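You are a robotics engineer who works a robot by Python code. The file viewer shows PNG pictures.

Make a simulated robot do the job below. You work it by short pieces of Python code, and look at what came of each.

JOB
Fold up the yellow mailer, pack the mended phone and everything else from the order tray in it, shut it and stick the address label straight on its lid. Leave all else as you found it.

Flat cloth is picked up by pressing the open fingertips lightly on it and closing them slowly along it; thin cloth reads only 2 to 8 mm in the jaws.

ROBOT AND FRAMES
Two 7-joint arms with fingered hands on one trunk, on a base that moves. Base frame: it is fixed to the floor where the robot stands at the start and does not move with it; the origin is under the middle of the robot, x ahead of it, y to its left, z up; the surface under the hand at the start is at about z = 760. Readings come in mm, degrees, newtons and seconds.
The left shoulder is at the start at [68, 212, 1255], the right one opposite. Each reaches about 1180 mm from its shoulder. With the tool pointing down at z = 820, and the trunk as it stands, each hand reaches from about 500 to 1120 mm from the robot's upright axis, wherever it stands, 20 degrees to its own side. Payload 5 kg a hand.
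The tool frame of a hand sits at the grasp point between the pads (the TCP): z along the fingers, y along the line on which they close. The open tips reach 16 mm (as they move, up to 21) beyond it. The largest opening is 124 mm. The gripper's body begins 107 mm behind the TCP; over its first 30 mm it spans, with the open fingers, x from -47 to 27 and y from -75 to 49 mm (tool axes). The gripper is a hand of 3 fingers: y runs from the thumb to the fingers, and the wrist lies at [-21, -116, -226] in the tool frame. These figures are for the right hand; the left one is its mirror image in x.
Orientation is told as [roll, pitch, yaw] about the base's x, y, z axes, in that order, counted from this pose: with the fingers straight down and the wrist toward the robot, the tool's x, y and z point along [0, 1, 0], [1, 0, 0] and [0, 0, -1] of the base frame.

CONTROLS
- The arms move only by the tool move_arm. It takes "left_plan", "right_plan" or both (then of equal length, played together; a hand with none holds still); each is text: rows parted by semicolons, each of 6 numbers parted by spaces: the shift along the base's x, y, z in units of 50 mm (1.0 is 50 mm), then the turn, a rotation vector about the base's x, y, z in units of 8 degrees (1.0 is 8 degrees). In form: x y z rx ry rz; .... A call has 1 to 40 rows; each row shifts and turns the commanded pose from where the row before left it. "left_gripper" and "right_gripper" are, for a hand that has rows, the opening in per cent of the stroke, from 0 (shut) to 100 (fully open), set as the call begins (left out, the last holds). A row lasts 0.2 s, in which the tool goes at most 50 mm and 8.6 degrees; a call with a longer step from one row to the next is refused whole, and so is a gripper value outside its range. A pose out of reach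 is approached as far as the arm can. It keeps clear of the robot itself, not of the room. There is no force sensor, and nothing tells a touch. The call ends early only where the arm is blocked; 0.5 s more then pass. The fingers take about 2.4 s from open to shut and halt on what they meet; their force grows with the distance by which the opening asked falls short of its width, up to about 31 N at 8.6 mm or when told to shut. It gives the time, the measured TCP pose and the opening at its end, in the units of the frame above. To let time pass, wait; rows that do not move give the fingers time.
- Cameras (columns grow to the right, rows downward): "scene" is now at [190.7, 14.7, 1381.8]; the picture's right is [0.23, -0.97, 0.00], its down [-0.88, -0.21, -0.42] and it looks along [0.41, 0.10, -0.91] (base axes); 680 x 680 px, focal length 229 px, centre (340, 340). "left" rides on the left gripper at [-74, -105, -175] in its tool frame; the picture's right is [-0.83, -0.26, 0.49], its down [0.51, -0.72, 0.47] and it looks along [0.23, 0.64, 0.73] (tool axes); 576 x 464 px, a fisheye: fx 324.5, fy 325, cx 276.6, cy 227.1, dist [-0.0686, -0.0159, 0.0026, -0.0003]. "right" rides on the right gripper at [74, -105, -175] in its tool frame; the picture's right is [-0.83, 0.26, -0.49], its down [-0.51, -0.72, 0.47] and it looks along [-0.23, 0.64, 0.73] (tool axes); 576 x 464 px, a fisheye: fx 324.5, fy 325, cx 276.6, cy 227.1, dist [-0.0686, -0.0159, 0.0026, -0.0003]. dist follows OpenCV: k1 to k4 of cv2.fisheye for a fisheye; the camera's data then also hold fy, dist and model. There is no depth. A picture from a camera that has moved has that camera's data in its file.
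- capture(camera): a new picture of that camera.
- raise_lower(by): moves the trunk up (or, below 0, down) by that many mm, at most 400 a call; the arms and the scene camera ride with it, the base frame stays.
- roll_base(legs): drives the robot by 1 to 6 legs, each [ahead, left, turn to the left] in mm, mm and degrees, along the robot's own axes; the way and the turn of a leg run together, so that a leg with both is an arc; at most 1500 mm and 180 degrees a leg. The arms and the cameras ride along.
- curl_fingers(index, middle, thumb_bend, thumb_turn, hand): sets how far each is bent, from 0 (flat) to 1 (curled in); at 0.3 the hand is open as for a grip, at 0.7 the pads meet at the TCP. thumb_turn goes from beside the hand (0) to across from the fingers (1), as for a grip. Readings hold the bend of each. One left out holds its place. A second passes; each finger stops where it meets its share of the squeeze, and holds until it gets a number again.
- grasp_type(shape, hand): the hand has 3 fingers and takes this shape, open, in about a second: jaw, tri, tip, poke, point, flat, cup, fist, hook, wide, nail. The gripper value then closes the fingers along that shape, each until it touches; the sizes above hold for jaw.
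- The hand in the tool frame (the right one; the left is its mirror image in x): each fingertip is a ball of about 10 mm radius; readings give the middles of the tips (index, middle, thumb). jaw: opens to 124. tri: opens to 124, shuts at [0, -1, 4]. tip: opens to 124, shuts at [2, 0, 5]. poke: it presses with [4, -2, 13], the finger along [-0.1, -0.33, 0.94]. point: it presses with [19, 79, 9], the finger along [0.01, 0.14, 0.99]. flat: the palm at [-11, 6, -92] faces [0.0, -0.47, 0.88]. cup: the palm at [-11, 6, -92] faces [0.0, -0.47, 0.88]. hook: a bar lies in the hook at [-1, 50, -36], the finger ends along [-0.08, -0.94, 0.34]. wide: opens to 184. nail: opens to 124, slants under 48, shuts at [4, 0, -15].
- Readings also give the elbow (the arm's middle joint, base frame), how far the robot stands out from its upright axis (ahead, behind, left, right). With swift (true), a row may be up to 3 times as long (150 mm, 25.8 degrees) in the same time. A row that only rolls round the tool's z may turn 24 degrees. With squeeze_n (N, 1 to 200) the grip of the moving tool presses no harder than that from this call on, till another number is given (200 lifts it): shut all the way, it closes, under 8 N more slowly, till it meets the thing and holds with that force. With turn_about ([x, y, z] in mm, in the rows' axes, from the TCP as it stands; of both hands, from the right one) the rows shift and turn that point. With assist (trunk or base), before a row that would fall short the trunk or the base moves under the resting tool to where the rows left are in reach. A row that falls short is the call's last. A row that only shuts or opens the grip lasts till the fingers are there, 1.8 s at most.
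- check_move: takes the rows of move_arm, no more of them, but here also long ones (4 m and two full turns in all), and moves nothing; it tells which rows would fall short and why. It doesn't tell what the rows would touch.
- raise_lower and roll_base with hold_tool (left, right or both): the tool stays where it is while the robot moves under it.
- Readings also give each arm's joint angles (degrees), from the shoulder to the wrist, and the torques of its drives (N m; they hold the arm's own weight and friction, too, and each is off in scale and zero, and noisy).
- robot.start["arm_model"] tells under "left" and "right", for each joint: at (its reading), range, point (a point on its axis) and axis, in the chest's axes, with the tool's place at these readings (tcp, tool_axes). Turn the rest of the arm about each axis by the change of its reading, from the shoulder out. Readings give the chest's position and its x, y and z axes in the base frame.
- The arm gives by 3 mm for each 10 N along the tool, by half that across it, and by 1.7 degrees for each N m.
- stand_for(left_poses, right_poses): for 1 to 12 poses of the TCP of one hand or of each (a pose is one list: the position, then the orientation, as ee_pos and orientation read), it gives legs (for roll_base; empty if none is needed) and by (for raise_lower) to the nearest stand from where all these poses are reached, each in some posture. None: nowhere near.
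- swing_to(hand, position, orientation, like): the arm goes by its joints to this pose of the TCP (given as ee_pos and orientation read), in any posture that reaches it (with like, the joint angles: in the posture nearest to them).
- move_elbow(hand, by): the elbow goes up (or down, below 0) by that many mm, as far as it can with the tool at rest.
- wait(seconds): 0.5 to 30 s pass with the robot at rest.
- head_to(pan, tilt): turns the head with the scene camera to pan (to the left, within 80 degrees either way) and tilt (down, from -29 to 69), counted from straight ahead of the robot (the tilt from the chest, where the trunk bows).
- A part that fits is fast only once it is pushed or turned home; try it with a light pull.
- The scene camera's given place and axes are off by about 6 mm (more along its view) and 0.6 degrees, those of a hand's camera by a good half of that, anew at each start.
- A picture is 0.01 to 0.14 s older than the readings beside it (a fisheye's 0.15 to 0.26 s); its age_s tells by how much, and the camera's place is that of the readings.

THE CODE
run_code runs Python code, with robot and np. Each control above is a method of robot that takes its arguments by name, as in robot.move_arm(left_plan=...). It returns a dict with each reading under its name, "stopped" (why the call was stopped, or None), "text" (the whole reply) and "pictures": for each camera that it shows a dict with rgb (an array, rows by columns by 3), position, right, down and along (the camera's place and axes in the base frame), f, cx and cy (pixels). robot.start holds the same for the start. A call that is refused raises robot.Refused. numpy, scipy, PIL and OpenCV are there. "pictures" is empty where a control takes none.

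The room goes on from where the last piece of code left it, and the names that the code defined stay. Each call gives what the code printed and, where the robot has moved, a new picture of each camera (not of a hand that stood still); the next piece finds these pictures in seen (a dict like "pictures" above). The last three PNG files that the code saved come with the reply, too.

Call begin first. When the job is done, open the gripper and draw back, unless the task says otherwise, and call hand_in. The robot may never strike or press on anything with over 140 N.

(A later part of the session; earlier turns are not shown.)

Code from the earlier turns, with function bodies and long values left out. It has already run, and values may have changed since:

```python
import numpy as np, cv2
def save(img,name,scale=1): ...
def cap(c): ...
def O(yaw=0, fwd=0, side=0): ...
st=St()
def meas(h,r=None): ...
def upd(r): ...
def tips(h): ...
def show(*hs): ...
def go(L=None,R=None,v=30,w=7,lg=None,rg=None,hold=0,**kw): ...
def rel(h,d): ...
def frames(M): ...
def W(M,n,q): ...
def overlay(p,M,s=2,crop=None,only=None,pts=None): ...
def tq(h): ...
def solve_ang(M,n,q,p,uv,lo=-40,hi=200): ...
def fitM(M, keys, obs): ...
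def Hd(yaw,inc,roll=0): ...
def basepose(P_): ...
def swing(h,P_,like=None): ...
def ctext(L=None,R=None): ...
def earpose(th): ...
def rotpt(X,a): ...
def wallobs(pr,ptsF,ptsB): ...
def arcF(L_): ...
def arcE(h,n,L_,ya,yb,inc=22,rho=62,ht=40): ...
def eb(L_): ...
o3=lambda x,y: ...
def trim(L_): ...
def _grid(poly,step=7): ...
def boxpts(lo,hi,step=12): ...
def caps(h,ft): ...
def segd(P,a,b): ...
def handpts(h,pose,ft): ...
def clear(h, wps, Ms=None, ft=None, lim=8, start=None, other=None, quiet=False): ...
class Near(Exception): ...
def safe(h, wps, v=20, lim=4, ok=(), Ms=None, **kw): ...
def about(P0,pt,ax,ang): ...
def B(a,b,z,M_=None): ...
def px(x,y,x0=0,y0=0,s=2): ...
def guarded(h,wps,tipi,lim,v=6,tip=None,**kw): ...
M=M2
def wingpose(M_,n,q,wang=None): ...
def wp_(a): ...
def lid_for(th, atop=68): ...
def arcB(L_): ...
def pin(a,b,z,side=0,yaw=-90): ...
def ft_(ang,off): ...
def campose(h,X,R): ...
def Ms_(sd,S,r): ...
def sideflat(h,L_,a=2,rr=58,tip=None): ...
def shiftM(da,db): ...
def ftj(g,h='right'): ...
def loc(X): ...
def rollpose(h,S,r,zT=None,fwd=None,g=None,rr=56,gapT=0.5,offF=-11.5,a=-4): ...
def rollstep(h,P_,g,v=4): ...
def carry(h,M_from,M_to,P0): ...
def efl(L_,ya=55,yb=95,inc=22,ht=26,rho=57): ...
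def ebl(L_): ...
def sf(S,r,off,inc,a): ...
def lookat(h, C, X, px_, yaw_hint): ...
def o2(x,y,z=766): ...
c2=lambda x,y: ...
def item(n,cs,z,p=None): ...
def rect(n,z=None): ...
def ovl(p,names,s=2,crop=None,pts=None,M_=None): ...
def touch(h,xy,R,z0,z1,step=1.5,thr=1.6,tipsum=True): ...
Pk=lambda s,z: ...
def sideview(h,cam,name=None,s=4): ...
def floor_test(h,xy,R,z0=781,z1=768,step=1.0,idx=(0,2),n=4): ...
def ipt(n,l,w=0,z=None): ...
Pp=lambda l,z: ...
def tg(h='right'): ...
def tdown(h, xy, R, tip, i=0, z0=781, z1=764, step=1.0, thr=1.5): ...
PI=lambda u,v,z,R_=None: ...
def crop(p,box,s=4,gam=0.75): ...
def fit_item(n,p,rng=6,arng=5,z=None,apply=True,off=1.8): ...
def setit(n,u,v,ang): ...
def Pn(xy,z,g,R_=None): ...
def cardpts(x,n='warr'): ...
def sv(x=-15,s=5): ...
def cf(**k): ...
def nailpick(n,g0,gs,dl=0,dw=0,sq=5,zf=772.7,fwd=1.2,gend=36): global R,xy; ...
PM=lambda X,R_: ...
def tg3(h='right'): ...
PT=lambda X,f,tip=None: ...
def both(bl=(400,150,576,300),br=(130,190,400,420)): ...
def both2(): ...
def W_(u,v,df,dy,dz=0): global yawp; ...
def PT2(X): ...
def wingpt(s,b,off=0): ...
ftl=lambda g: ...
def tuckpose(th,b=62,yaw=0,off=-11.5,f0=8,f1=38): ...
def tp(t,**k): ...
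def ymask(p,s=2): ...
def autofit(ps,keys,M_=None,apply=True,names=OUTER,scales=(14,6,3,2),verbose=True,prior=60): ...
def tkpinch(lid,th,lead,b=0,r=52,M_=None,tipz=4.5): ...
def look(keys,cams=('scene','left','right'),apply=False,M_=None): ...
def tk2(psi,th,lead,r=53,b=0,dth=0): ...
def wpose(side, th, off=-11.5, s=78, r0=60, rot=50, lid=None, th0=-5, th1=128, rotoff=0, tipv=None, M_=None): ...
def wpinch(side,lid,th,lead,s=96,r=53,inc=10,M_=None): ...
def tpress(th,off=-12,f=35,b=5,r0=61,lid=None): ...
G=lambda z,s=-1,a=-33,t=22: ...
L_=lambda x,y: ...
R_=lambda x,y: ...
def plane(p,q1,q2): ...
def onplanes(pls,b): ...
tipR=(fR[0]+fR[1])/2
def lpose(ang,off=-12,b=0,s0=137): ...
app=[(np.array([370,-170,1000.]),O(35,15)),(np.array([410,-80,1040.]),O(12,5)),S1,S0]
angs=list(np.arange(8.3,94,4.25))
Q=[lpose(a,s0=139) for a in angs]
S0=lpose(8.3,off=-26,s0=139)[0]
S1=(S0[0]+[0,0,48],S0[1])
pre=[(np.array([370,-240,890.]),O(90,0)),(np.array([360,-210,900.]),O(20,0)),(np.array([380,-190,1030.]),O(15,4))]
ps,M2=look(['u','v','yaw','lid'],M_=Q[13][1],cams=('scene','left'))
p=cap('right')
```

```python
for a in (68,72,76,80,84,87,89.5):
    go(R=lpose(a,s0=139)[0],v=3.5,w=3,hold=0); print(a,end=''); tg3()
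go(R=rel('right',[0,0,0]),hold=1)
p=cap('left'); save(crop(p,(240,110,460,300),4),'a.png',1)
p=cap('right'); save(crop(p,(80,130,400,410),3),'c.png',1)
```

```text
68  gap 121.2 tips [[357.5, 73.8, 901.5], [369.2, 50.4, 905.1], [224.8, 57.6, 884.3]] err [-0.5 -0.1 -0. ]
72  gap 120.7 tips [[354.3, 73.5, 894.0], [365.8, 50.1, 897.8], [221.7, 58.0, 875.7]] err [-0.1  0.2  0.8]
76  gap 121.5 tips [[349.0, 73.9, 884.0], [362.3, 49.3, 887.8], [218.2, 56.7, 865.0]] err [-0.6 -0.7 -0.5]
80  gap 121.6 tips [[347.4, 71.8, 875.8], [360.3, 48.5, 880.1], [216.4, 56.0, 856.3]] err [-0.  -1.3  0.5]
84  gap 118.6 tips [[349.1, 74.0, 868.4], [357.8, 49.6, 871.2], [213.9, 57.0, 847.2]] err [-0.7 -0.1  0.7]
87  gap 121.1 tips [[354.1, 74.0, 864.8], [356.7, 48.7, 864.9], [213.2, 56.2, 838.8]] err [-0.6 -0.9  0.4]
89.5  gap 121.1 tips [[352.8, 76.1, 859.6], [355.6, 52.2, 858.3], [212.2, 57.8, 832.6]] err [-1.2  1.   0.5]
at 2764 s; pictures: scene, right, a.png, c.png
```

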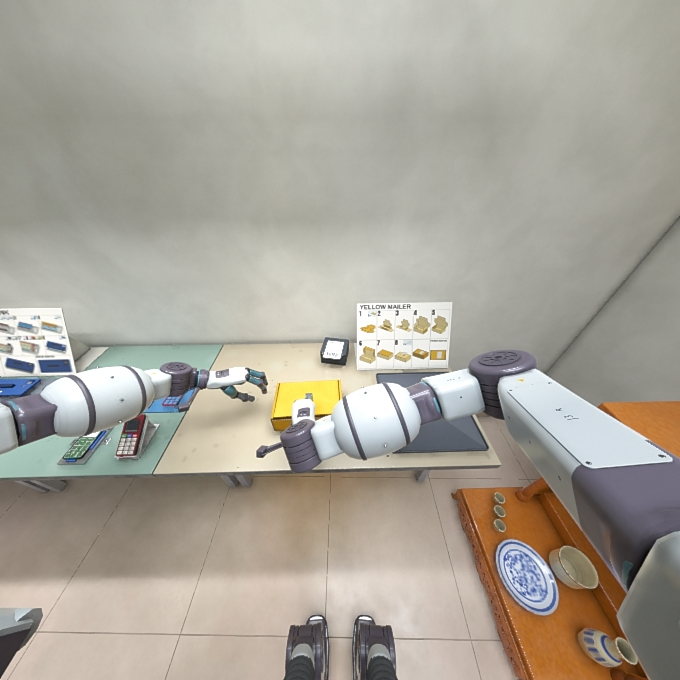

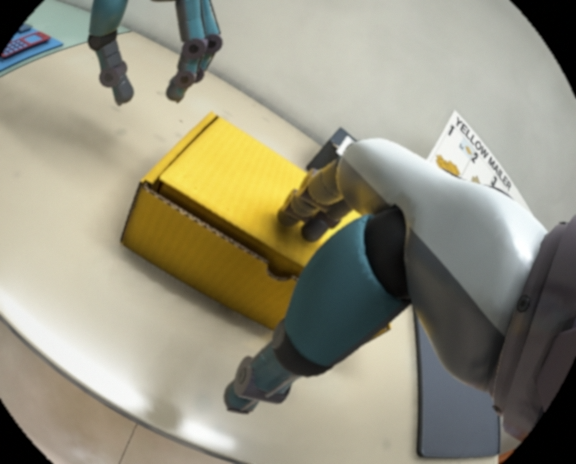

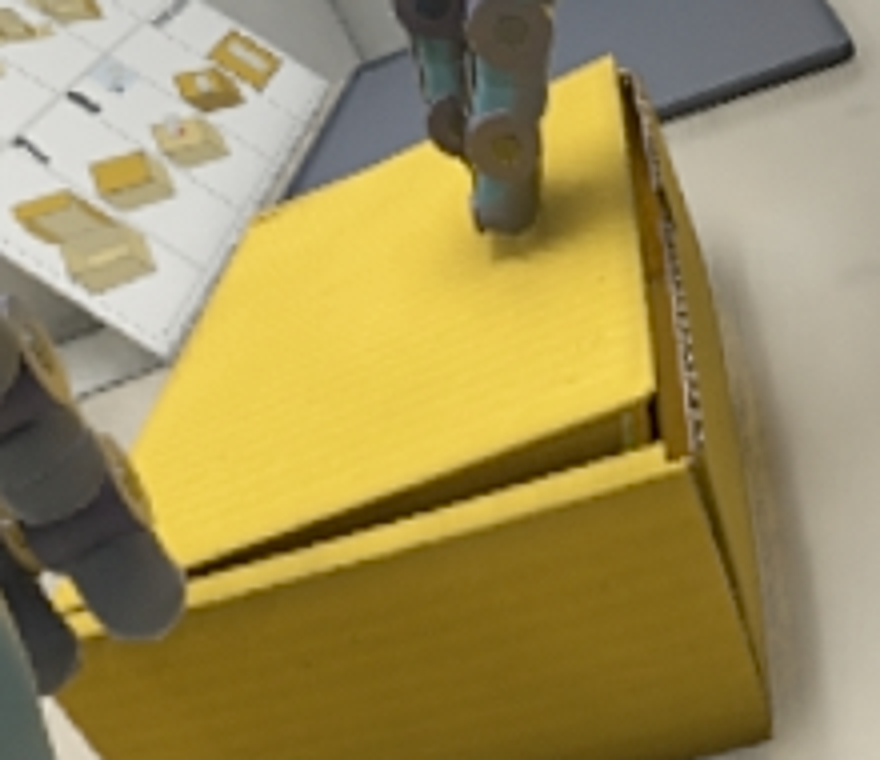

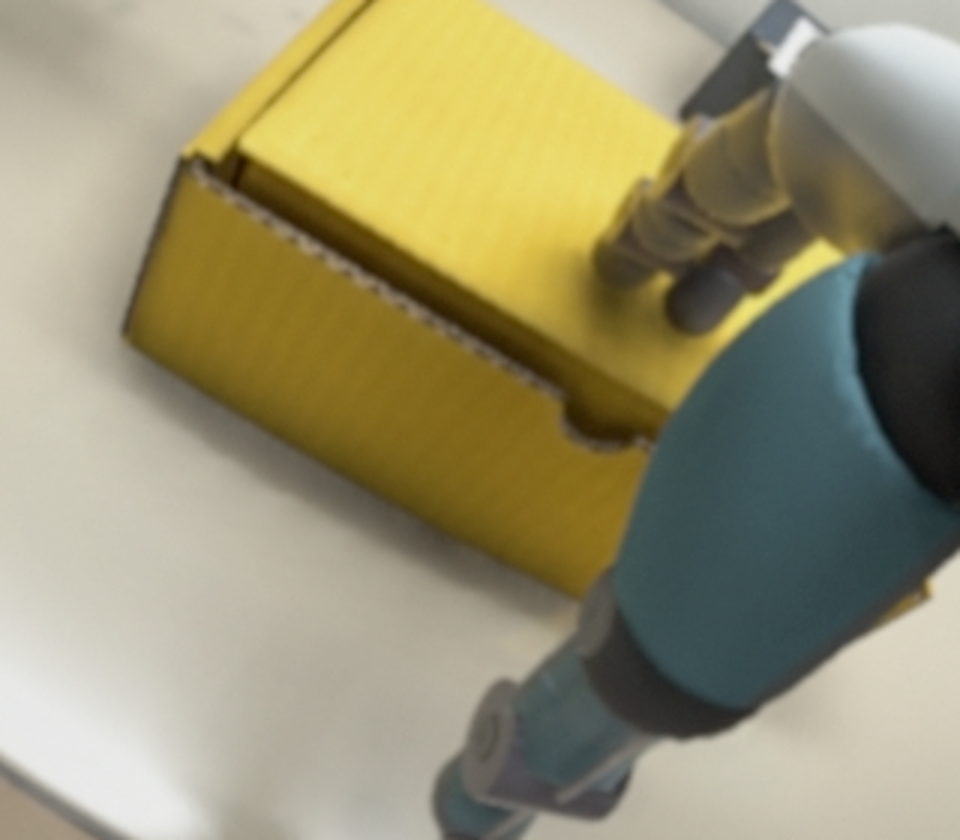

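```python
for i in range(7):
    go(R=rel('right',[-0.3,0,-2]),v=2,hold=1); print(i,end=''); tg3()
    if (meas('right')[0]-st.cmd['right'][0])[2]>3.2: break
p=cap('left'); save(crop(p,(240,110,460,300),4),'a.png',1)
p=cap('right'); save(crop(p,(80,110,400,390),3),'c.png',1)
```

```text
0  gap 121.0 tips [[353.3, 74.4, 856.3], [356.0, 50.4, 855.1], [212.6, 56.3, 829.6]] err [-0.5 -0.6 -0.6]
1  gap 121.0 tips [[352.7, 75.2, 855.1], [355.4, 51.3, 853.9], [212.0, 57.2, 828.4]] err [-0.8  0.3  0.2]
2  gap 121.1 tips [[352.7, 74.8, 852.6], [355.4, 50.8, 851.4], [212.0, 57.0, 825.9]] err [-0.5 -0.1 -0.3]
3  gap 121.1 tips [[352.1, 73.2, 851.1], [354.0, 48.2, 850.4], [211.4, 55.2, 824.1]] err [-0.8 -1.8  0. ]
4  gap 121.1 tips [[351.9, 73.4, 849.5], [353.7, 48.4, 848.9], [211.2, 55.3, 822.8]] err [-0.7 -1.6  0.6]
5  gap 121.1 tips [[352.3, 73.7, 848.0], [354.1, 48.6, 847.4], [211.5, 56.1, 821.3]] err [-0.1 -1.1  1.1]
6  gap 121.0 tips [[352.0, 73.1, 847.5], [353.8, 48.1, 846.9], [211.2, 55.6, 820.8]] err [-0.  -1.6  2.6]
at 2769 s; pictures: scene, right, a.png, c.png
```

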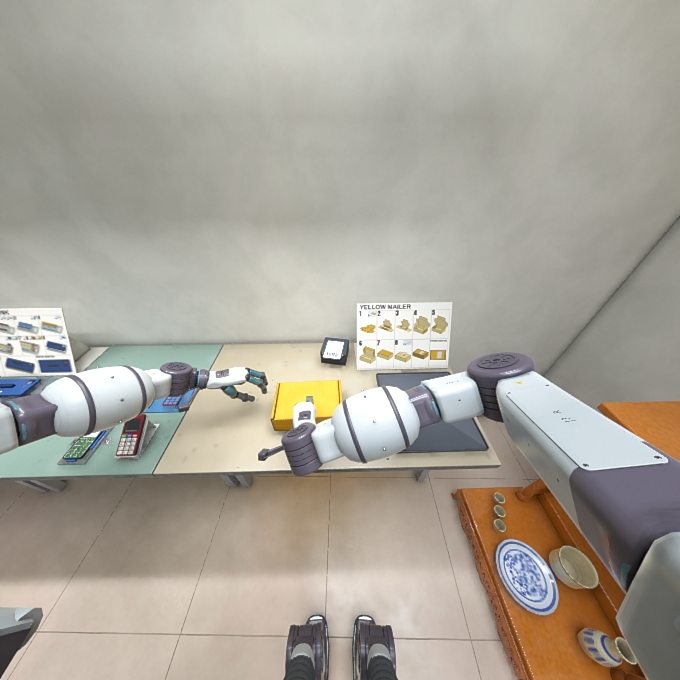

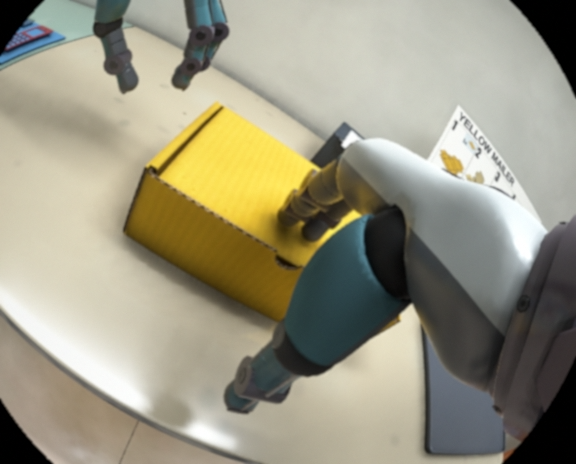

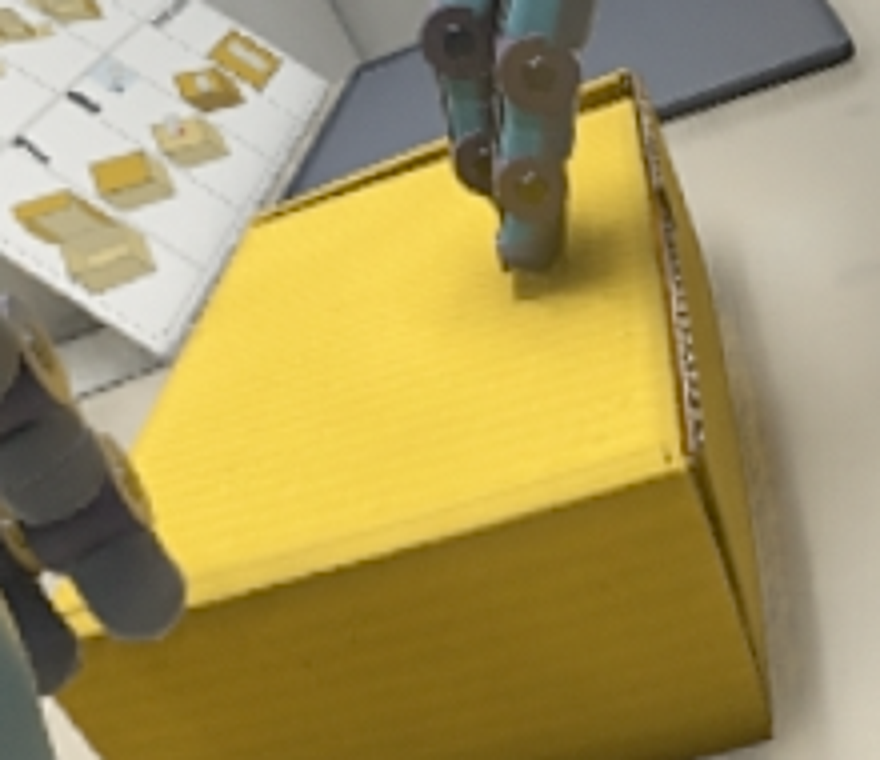

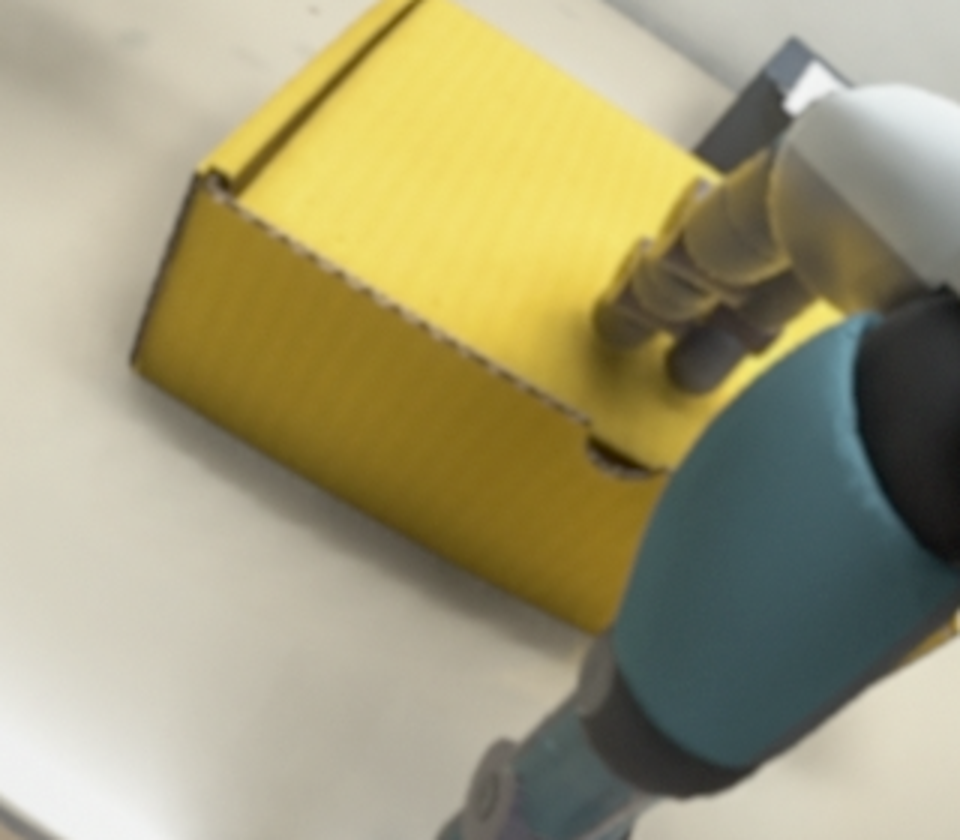

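```python
go(R=rel('right',[0,0,0]),hold=10)
go(R=rel('right',[0,0,10]),v=1.5,hold=2); tg3()
p=cap('left'); save(crop(p,(240,110,460,300),4),'a.png',1)
go(R=rel('right',[0,0,12]),v=2,hold=4); tg3()
p=cap('left'); save(crop(p,(240,110,460,300),4),'b.png',1)
```

```text
gap 120.5 tips [[351.5, 73.9, 854.4], [353.0, 50.3, 854.6], [210.8, 56.4, 827.7]] err [-0.5 -0.8 -0.5]
  gap 120.9 tips [[351.9, 74.0, 868.0], [354.7, 50.5, 867.5], [211.1, 56.4, 841.5]] err [-0.2 -0.7  1.2]
at 2775 s; pictures: scene, right, a.png, b.png
```

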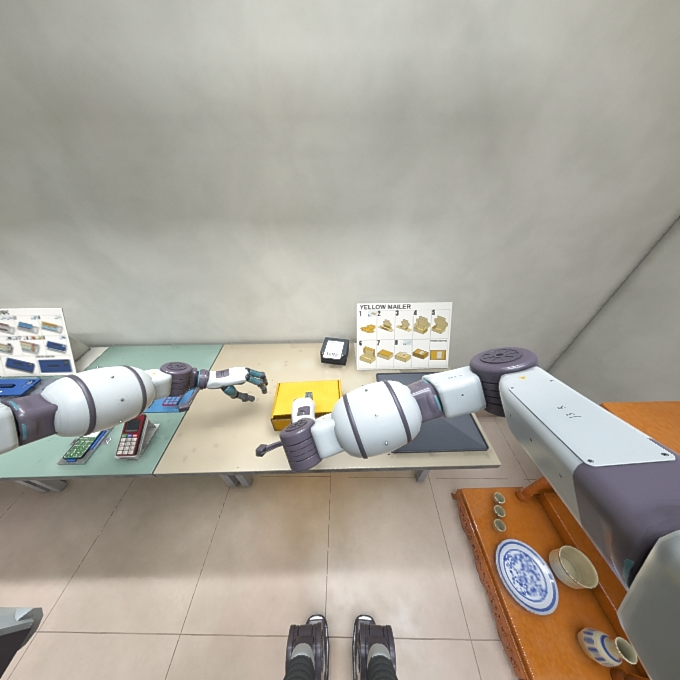

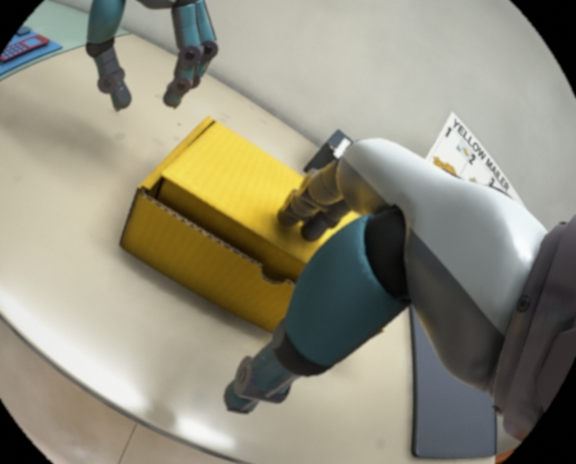

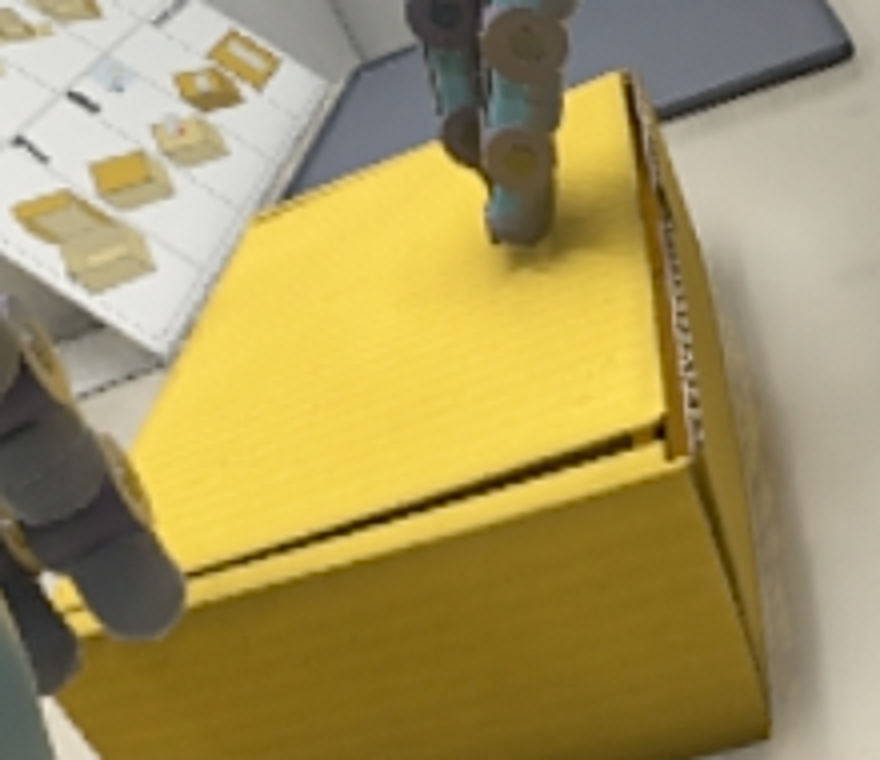

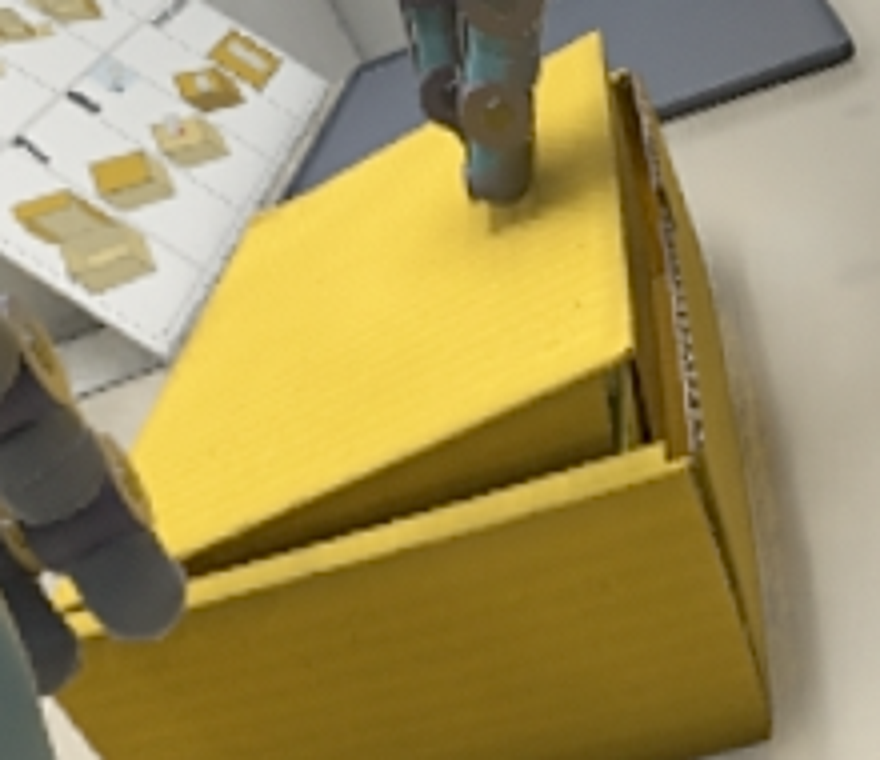

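```python
M.update(u=395,v=65.3,yaw=4.3)
ims=[]
for a in (82,78,74,70,66,62):
    go(R=lpose(a,s0=139)[0],v=2,w=3,hold=2); p=cap('left'); ims.append(crop(p,(240,50,460,300),2)); print(a,tips('right')[0])
save(np.vstack([np.hstack([np.array(i) for i in ims[:3]]),np.hstack([np.array(i) for i in ims[3:]])]),'a.png',1)
```

```text
82 [353.7  73.8 873.9]
78 [355.4  73.9 883.7]
74 [359.   73.4 892. ]
70 [362.9  74.4 899.7]
66 [365.9  74.6 906.8]
62 [370.5  76.9 915. ]
at 2784 s; pictures: scene, right, a.png
```

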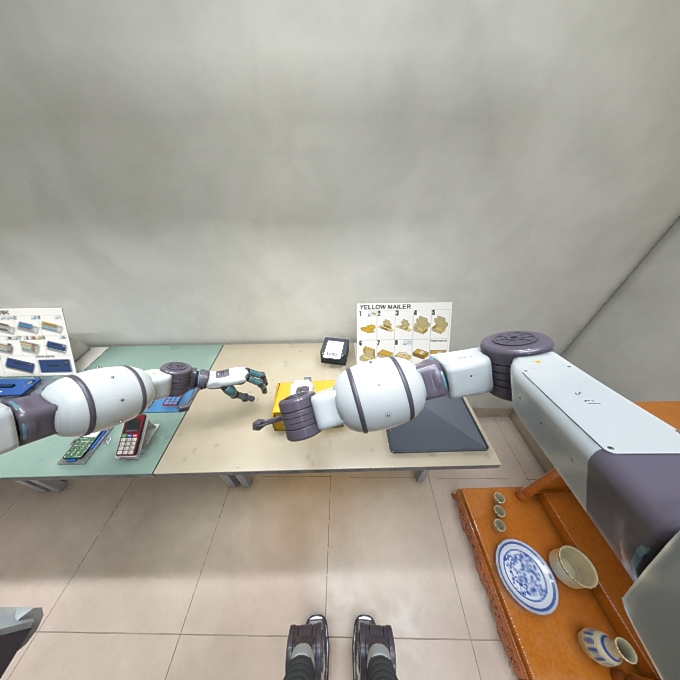

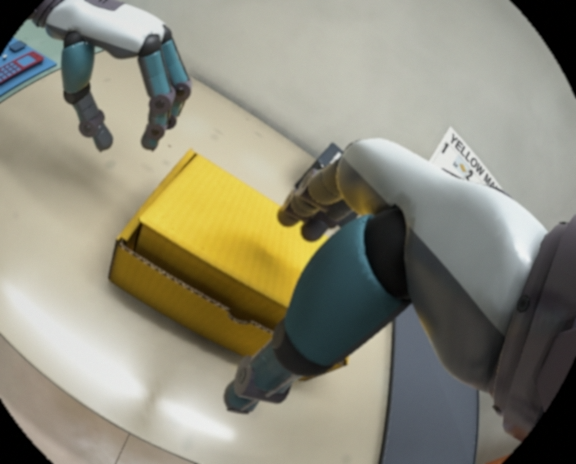

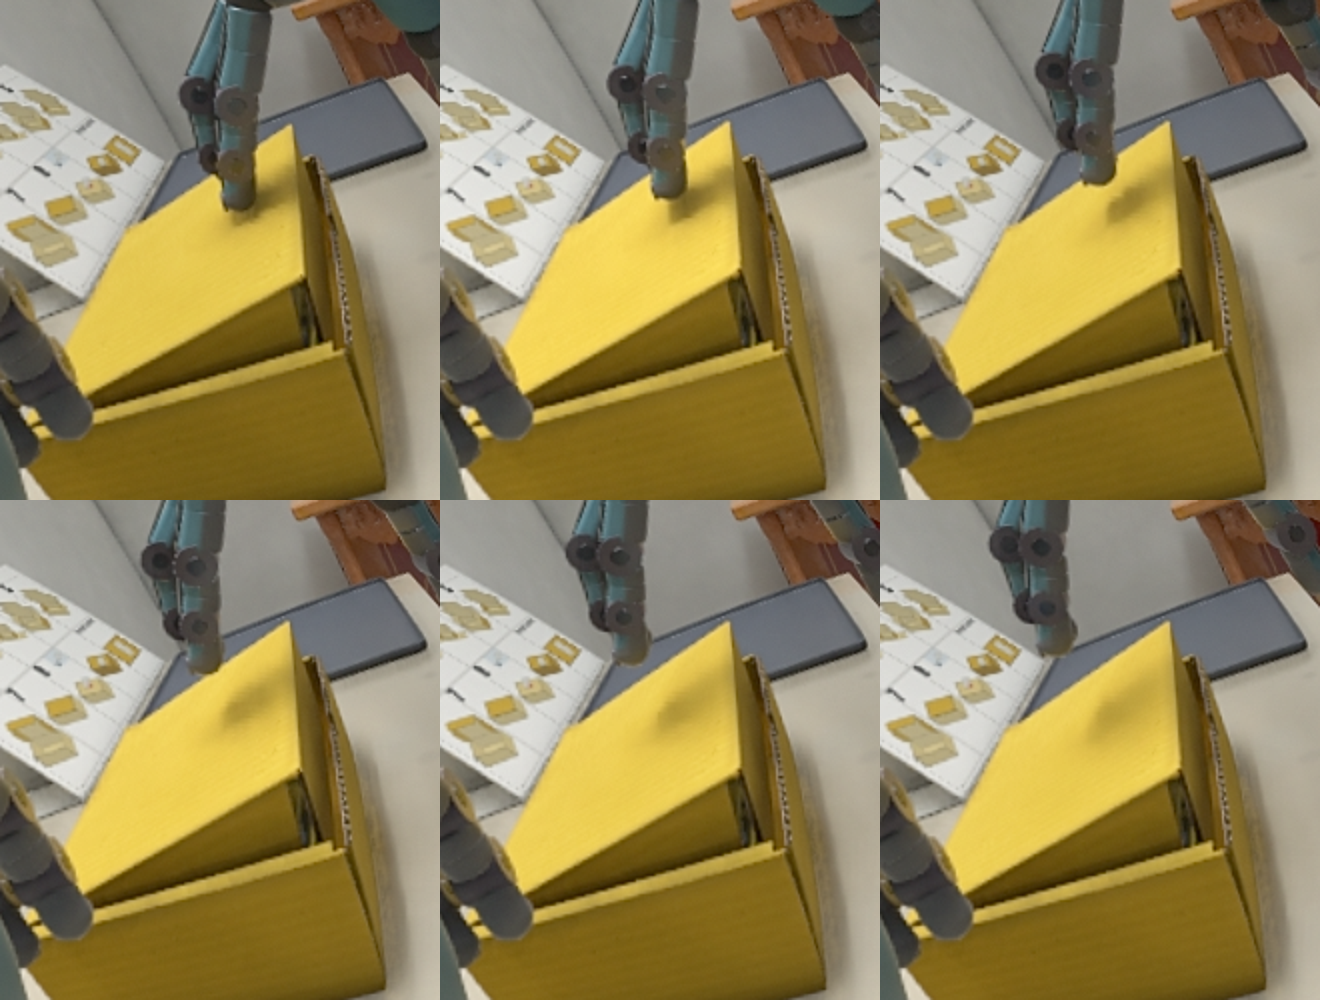

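```python
R=O(M['yaw'],10)
def top(a,b,z): return (B(a,b,z)-R@tipR,R)
go(R=top(-52,0,890),v=6); go(R=top(-56,0,852),v=4,hold=1); tg3()
for z in (848,845,843,841,839.5):
    go(R=top(-56,0,z),v=2,hold=1); print(z,end=''); tg3()
    if (meas('right')[0]-st.cmd['right'][0])[2]>5: break
p=cap('left'); save(crop(p,(240,110,460,300),4),'a.png',1)
upd(robot.wait(seconds=30)); tg3()
go(R=top(-56,0,860),v=1.5); go(R=top(-52,0,895),v=2.5,hold=3)
p=cap('left'); save(crop(p,(240,50,460,300),3),'b.png',1)
```

```text
gap 121.0 tips [[338.9, 72.8, 851.7], [341.9, 49.4, 851.0], [197.6, 54.0, 829.3]] err [ 0.3 -0.6 -0.5]
848  gap 120.9 tips [[336.4, 73.3, 846.7], [338.5, 49.7, 845.6], [195.1, 53.7, 824.4]] err [-2.2 -0.5 -1.4]
845  gap 121.3 tips [[338.2, 73.9, 843.2], [341.9, 49.4, 843.2], [196.9, 54.4, 820.9]] err [-0.4  0.1 -1.9]
843  gap 120.8 tips [[336.8, 72.8, 843.0], [338.8, 48.8, 842.9], [195.5, 54.0, 820.4]] err [-1.8 -0.6 -0.3]
841  gap 121.5 tips [[336.8, 73.2, 843.4], [340.1, 50.1, 842.4], [195.7, 54.1, 819.6]] err [-1.7 -0.4  1.5]
839.5  gap 121.5 tips [[336.5, 73.7, 843.2], [339.0, 49.4, 842.7], [195.5, 54.6, 818.9]] err [-1.9  0.2  2.6]
  gap 121.5 tips [[337.8, 71.9, 843.7], [340.2, 48.2, 843.1], [196.8, 52.8, 819.4]] err [-0.7 -1.7  3.1]
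at 2829 s; pictures: scene, right, a.png, b.png
```

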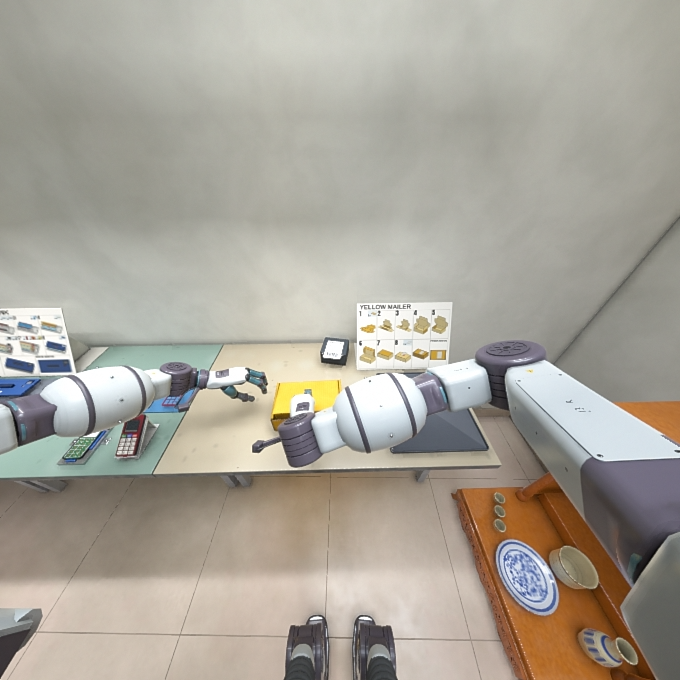

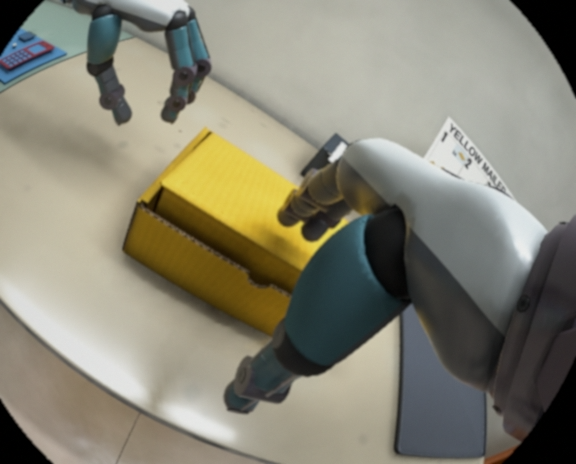

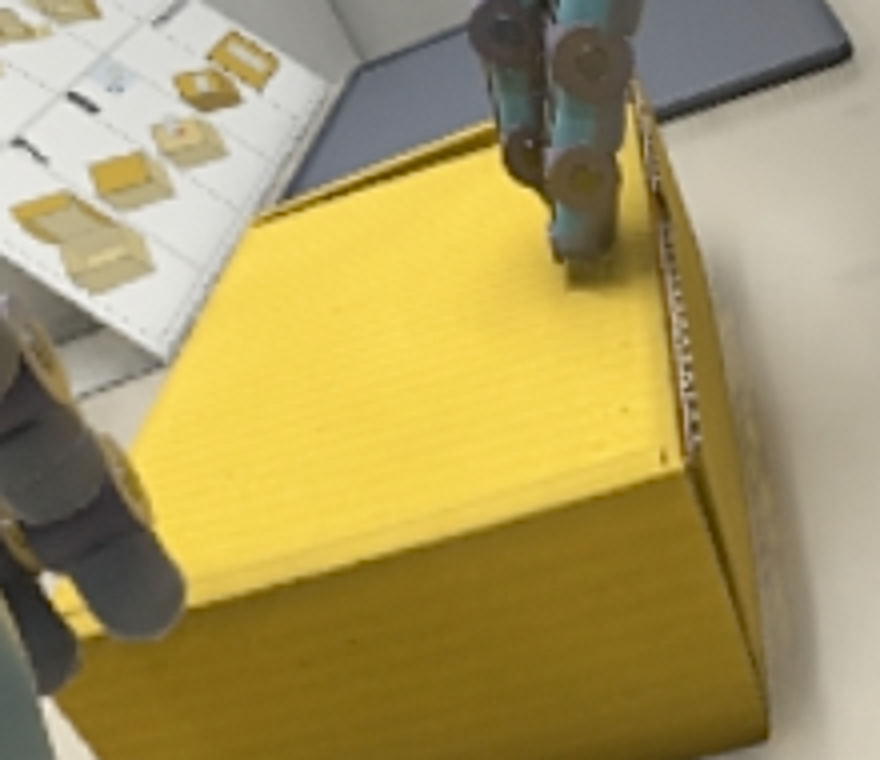

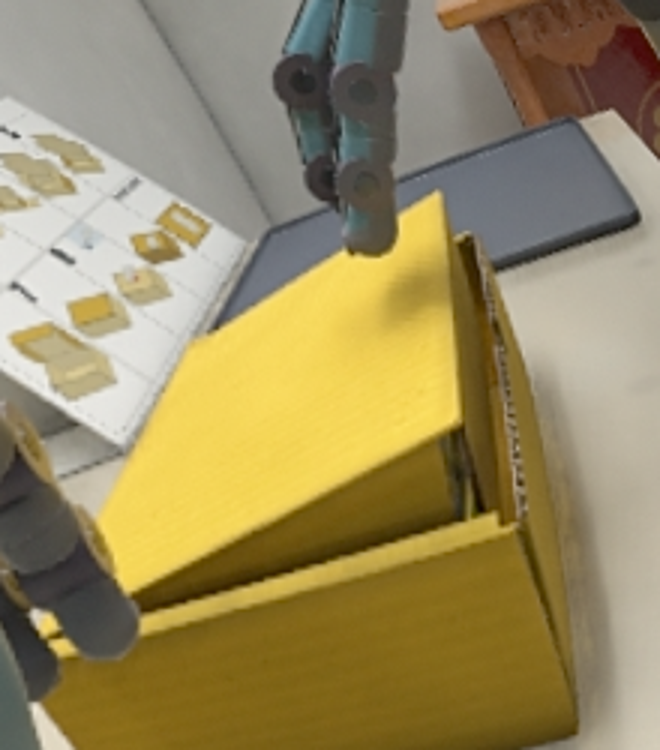

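```python
ps,M2=look(['u','v','yaw','lid'],M_=dict(M,lid=82),cams=('scene','left','right'))
save(overlay(ps[1],M2,s=3,crop=(200,50,480,340)),'a.png',1)
M.update({k:M2[k] for k in ('u','v','yaw','lid')})
thR=np.array(st.r['right_fingertips'][2]); L0=M['lid']
def opose(ang,press,r0=14):
    t=np.clip((L0-ang)/(L0+5),0,1); f=58-33*t; r=r0+np.radians((L0-ang)-33*t)*10
    M2=dict(M,lid=ang); R_=O(M['yaw'],f); X=W(M2,'tuck',(310.5+r,0,-11.5+press))
    return (X-R_@thR,R_),M2
angs=list(np.arange(L0,-4,-5)); Q=[opose(a,3+min(L0-a,25)*0.2) for a in angs]
S0=opose(L0,-12)[0]; c=st.cmd['right']
app=[(c[0]+[10,0,30],O(M['yaw'],25)),(S0[0]+[-10,0,25],S0[1]),S0]
clear('right',app,lim=15); ctext(R=app+[q[0] for q in Q])
clear('right',[q[0] for q in Q],Ms=[q[1] for q in Q],lim=20)
print(loc(W(M,'tuck',(310.5+14,0,-11.5))))
```

```text
{'u': 396.3, 'v': 65.9, 'yaw': 3.8, 'lid': 82.0} inl 0.53 med 2.65
right near: {'F/tip2': (9, 2), 'tuck/tip2': (13, 2)}
every row is in reach
right near: {'F/th': (19, 0), 'lid/th': (9, 5), 'tuck/th': (8, 5), 'F/tip2': (8, 0), 'lid/tip2': (5, 3), 'tuck/tip2': (-7, 10)}
[-79.4  -0.   91.8]
at 2829 s; pictures: scene, a.png
```

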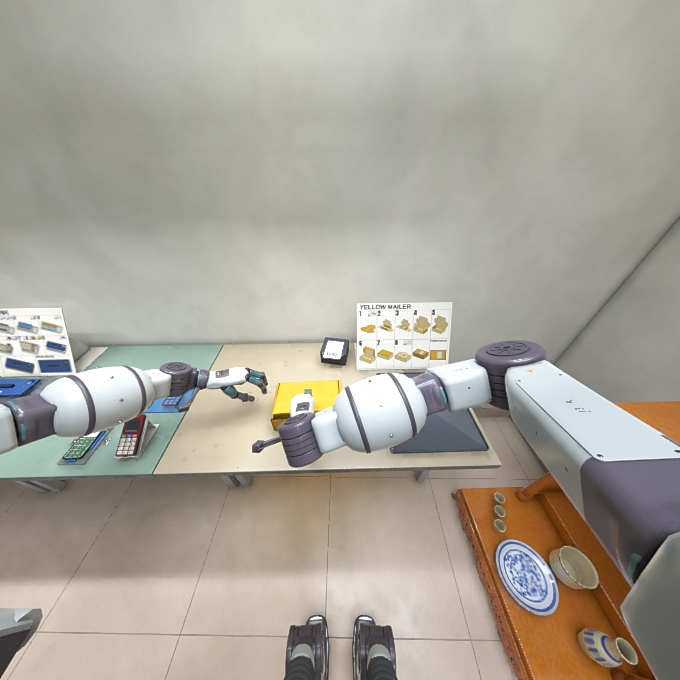

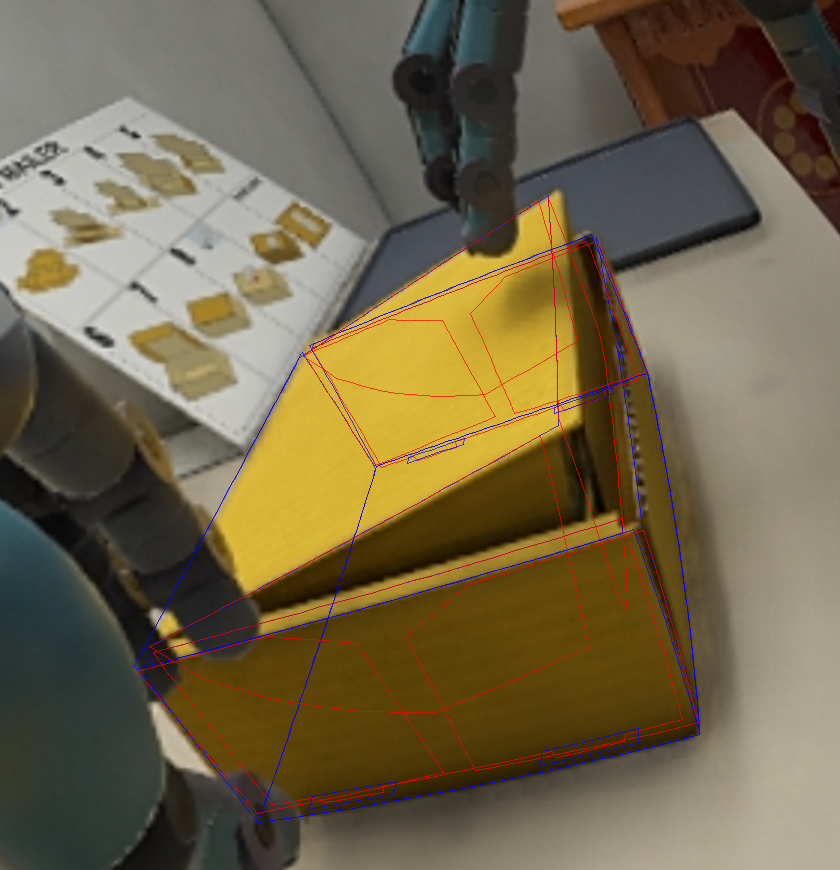

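```python
M.update(B=90.5,lid=78.7,F=88,u=395.8); L0=M['lid']
angs=list(np.arange(L0,-4,-5)); Q=[opose(a,2.5+min(L0-a,25)*0.16) for a in angs]
S0=opose(L0,-10)[0]
app=[(c[0]+[10,0,30],O(M['yaw'],25)),(S0[0]+[-10,0,25],S0[1]),S0]
safe('right',app,v=14,w=5,lim=5,hold=1); tg3()
p=cap('left'); save(overlay(p,M,s=3,crop=(200,50,480,340),pts=tips('right')),'a.png',1)
cor=-(meas('right')[0]-st.cmd['right'][0])*0.8
go(R=(Q[0][0][0]+cor,Q[0][0][1]),v=2.5,hold=1); tg3()
p=cap('left'); save(overlay(p,M,s=3,crop=(200,50,480,340),pts=tips('right')),'b.png',1)
go(R=[(q[0][0]+cor,q[0][1]) for q in Q[1:7]],v=3,w=2,hold=1); tg3()
p=cap('left'); save(overlay(p,Q[6][1],s=3,crop=(200,30,480,340),pts=tips('right')),'c.png',1)
```

```text
gap 121.5 tips [[377.8, 73.5, 971.5], [381.2, 48.9, 971.9], [299.6, 60.1, 850.9]] err [-1.9  0.5 -2.1]
  gap 121.5 tips [[391.4, 73.0, 976.1], [394.8, 48.4, 976.5], [313.2, 59.6, 855.5]] err [-2.2 -0.5  0.1]
  gap 110.4 tips [[444.2, 75.7, 1030.1], [447.6, 51.1, 1030.2], [348.0, 61.8, 932.2]] err [-2.8 -1.2 -1.1]
at 2841 s; pictures: scene, right, a.png, b.png, c.png
```

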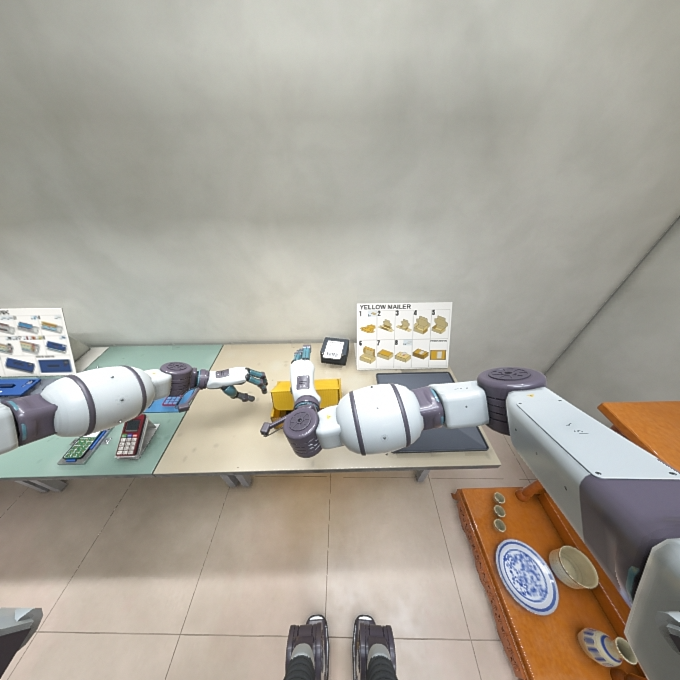

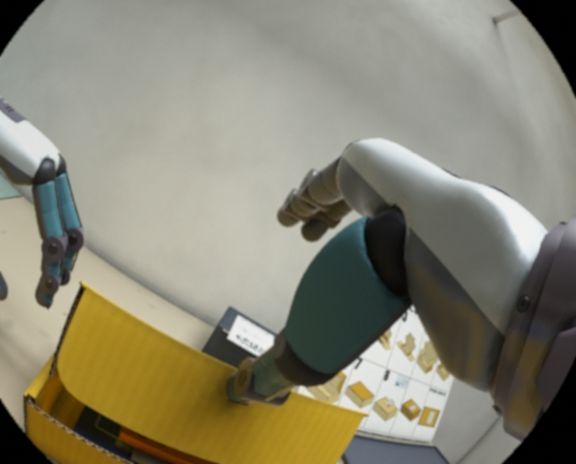

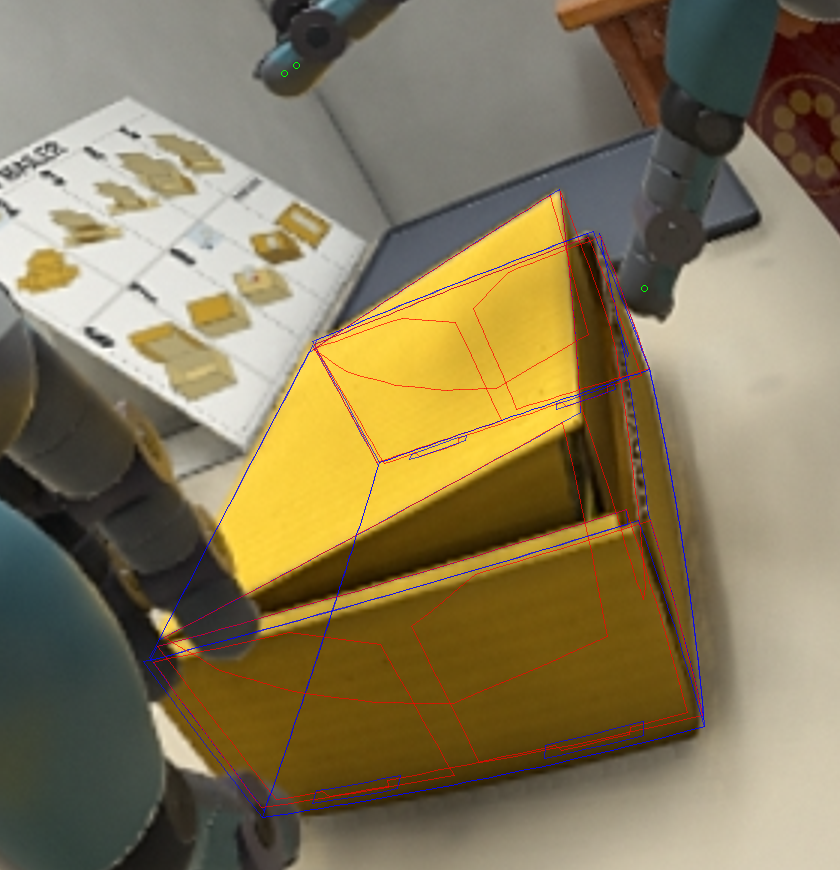

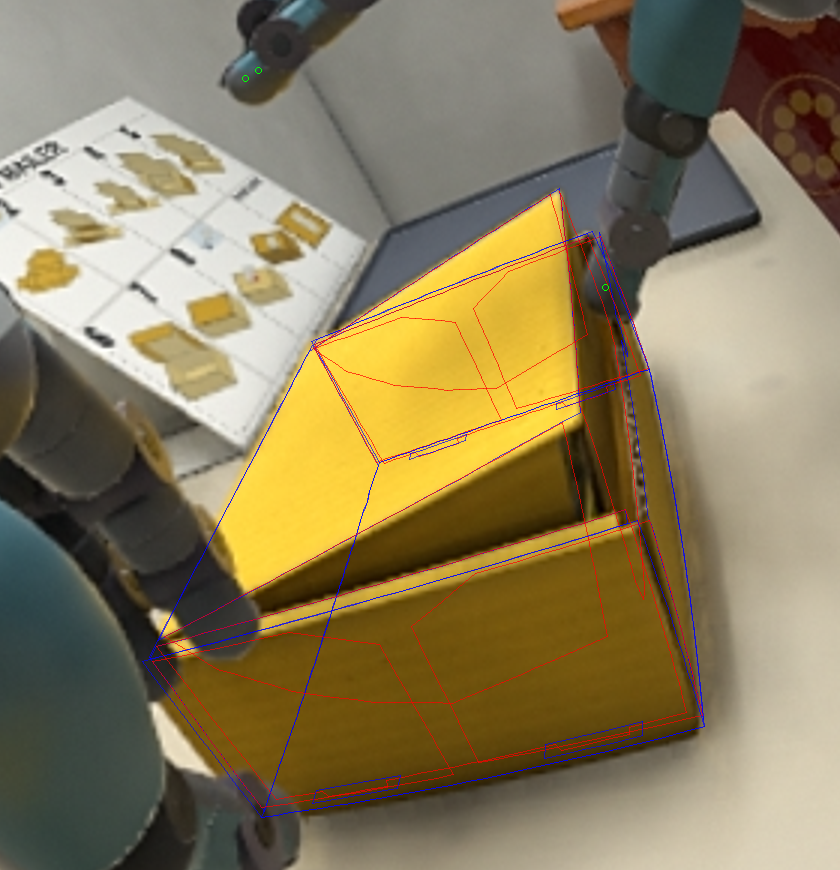

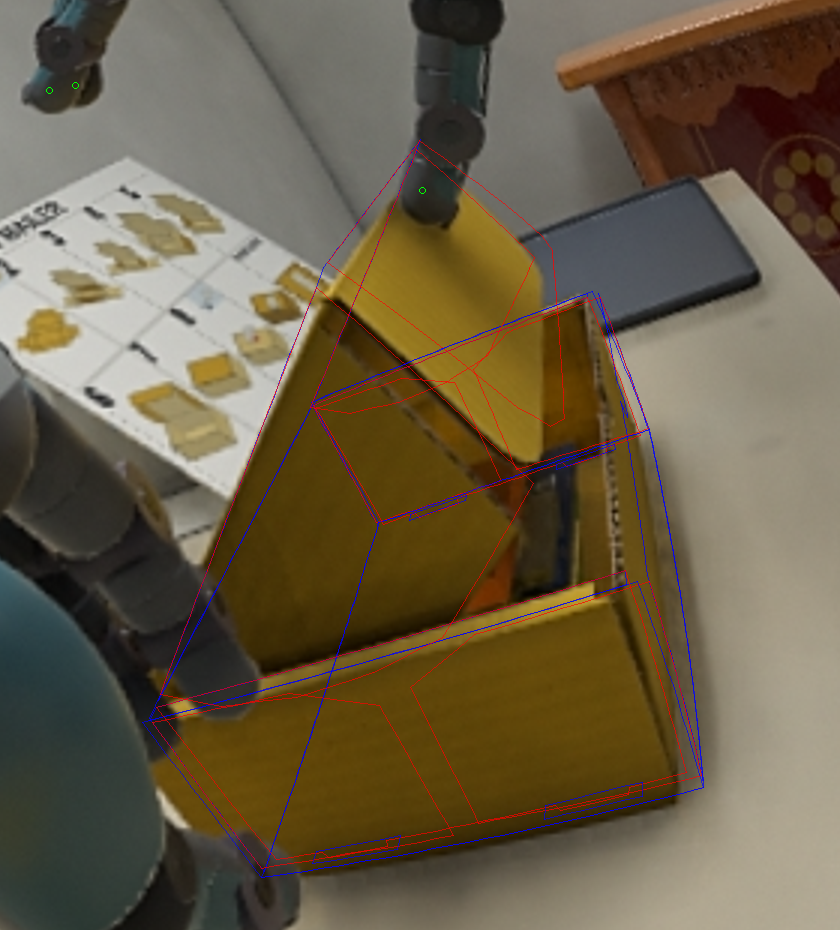

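```python
ps,M2=look(['u','v','yaw','lid','B'],M_=dict(M,lid=53,u=403,tuck=108),cams=('scene','left','right'))
save(overlay(ps[1],M2,s=3,crop=(200,30,480,340),pts=tips('right')),'a.png',1)
def onpanel(M_,n,X):
    R_,t=frames(M_)[n]; return R_.T@(np.array(X)-t)
print(onpanel(M2,'tuck',tips('right')[2])-[310.5,0,0], st.r['right_fingertips'][2], thR)
```

```text
{'u': 403.2, 'v': 67.1, 'yaw': 3.6, 'lid': 49.9, 'B': 91.6} inl 0.64 med 1.86
[ 6.7 -1.8 -9.6] [1.0, -66.6, 1.9] [  0.6 -73.    2.3]
at 2843 s; pictures: a.png
```

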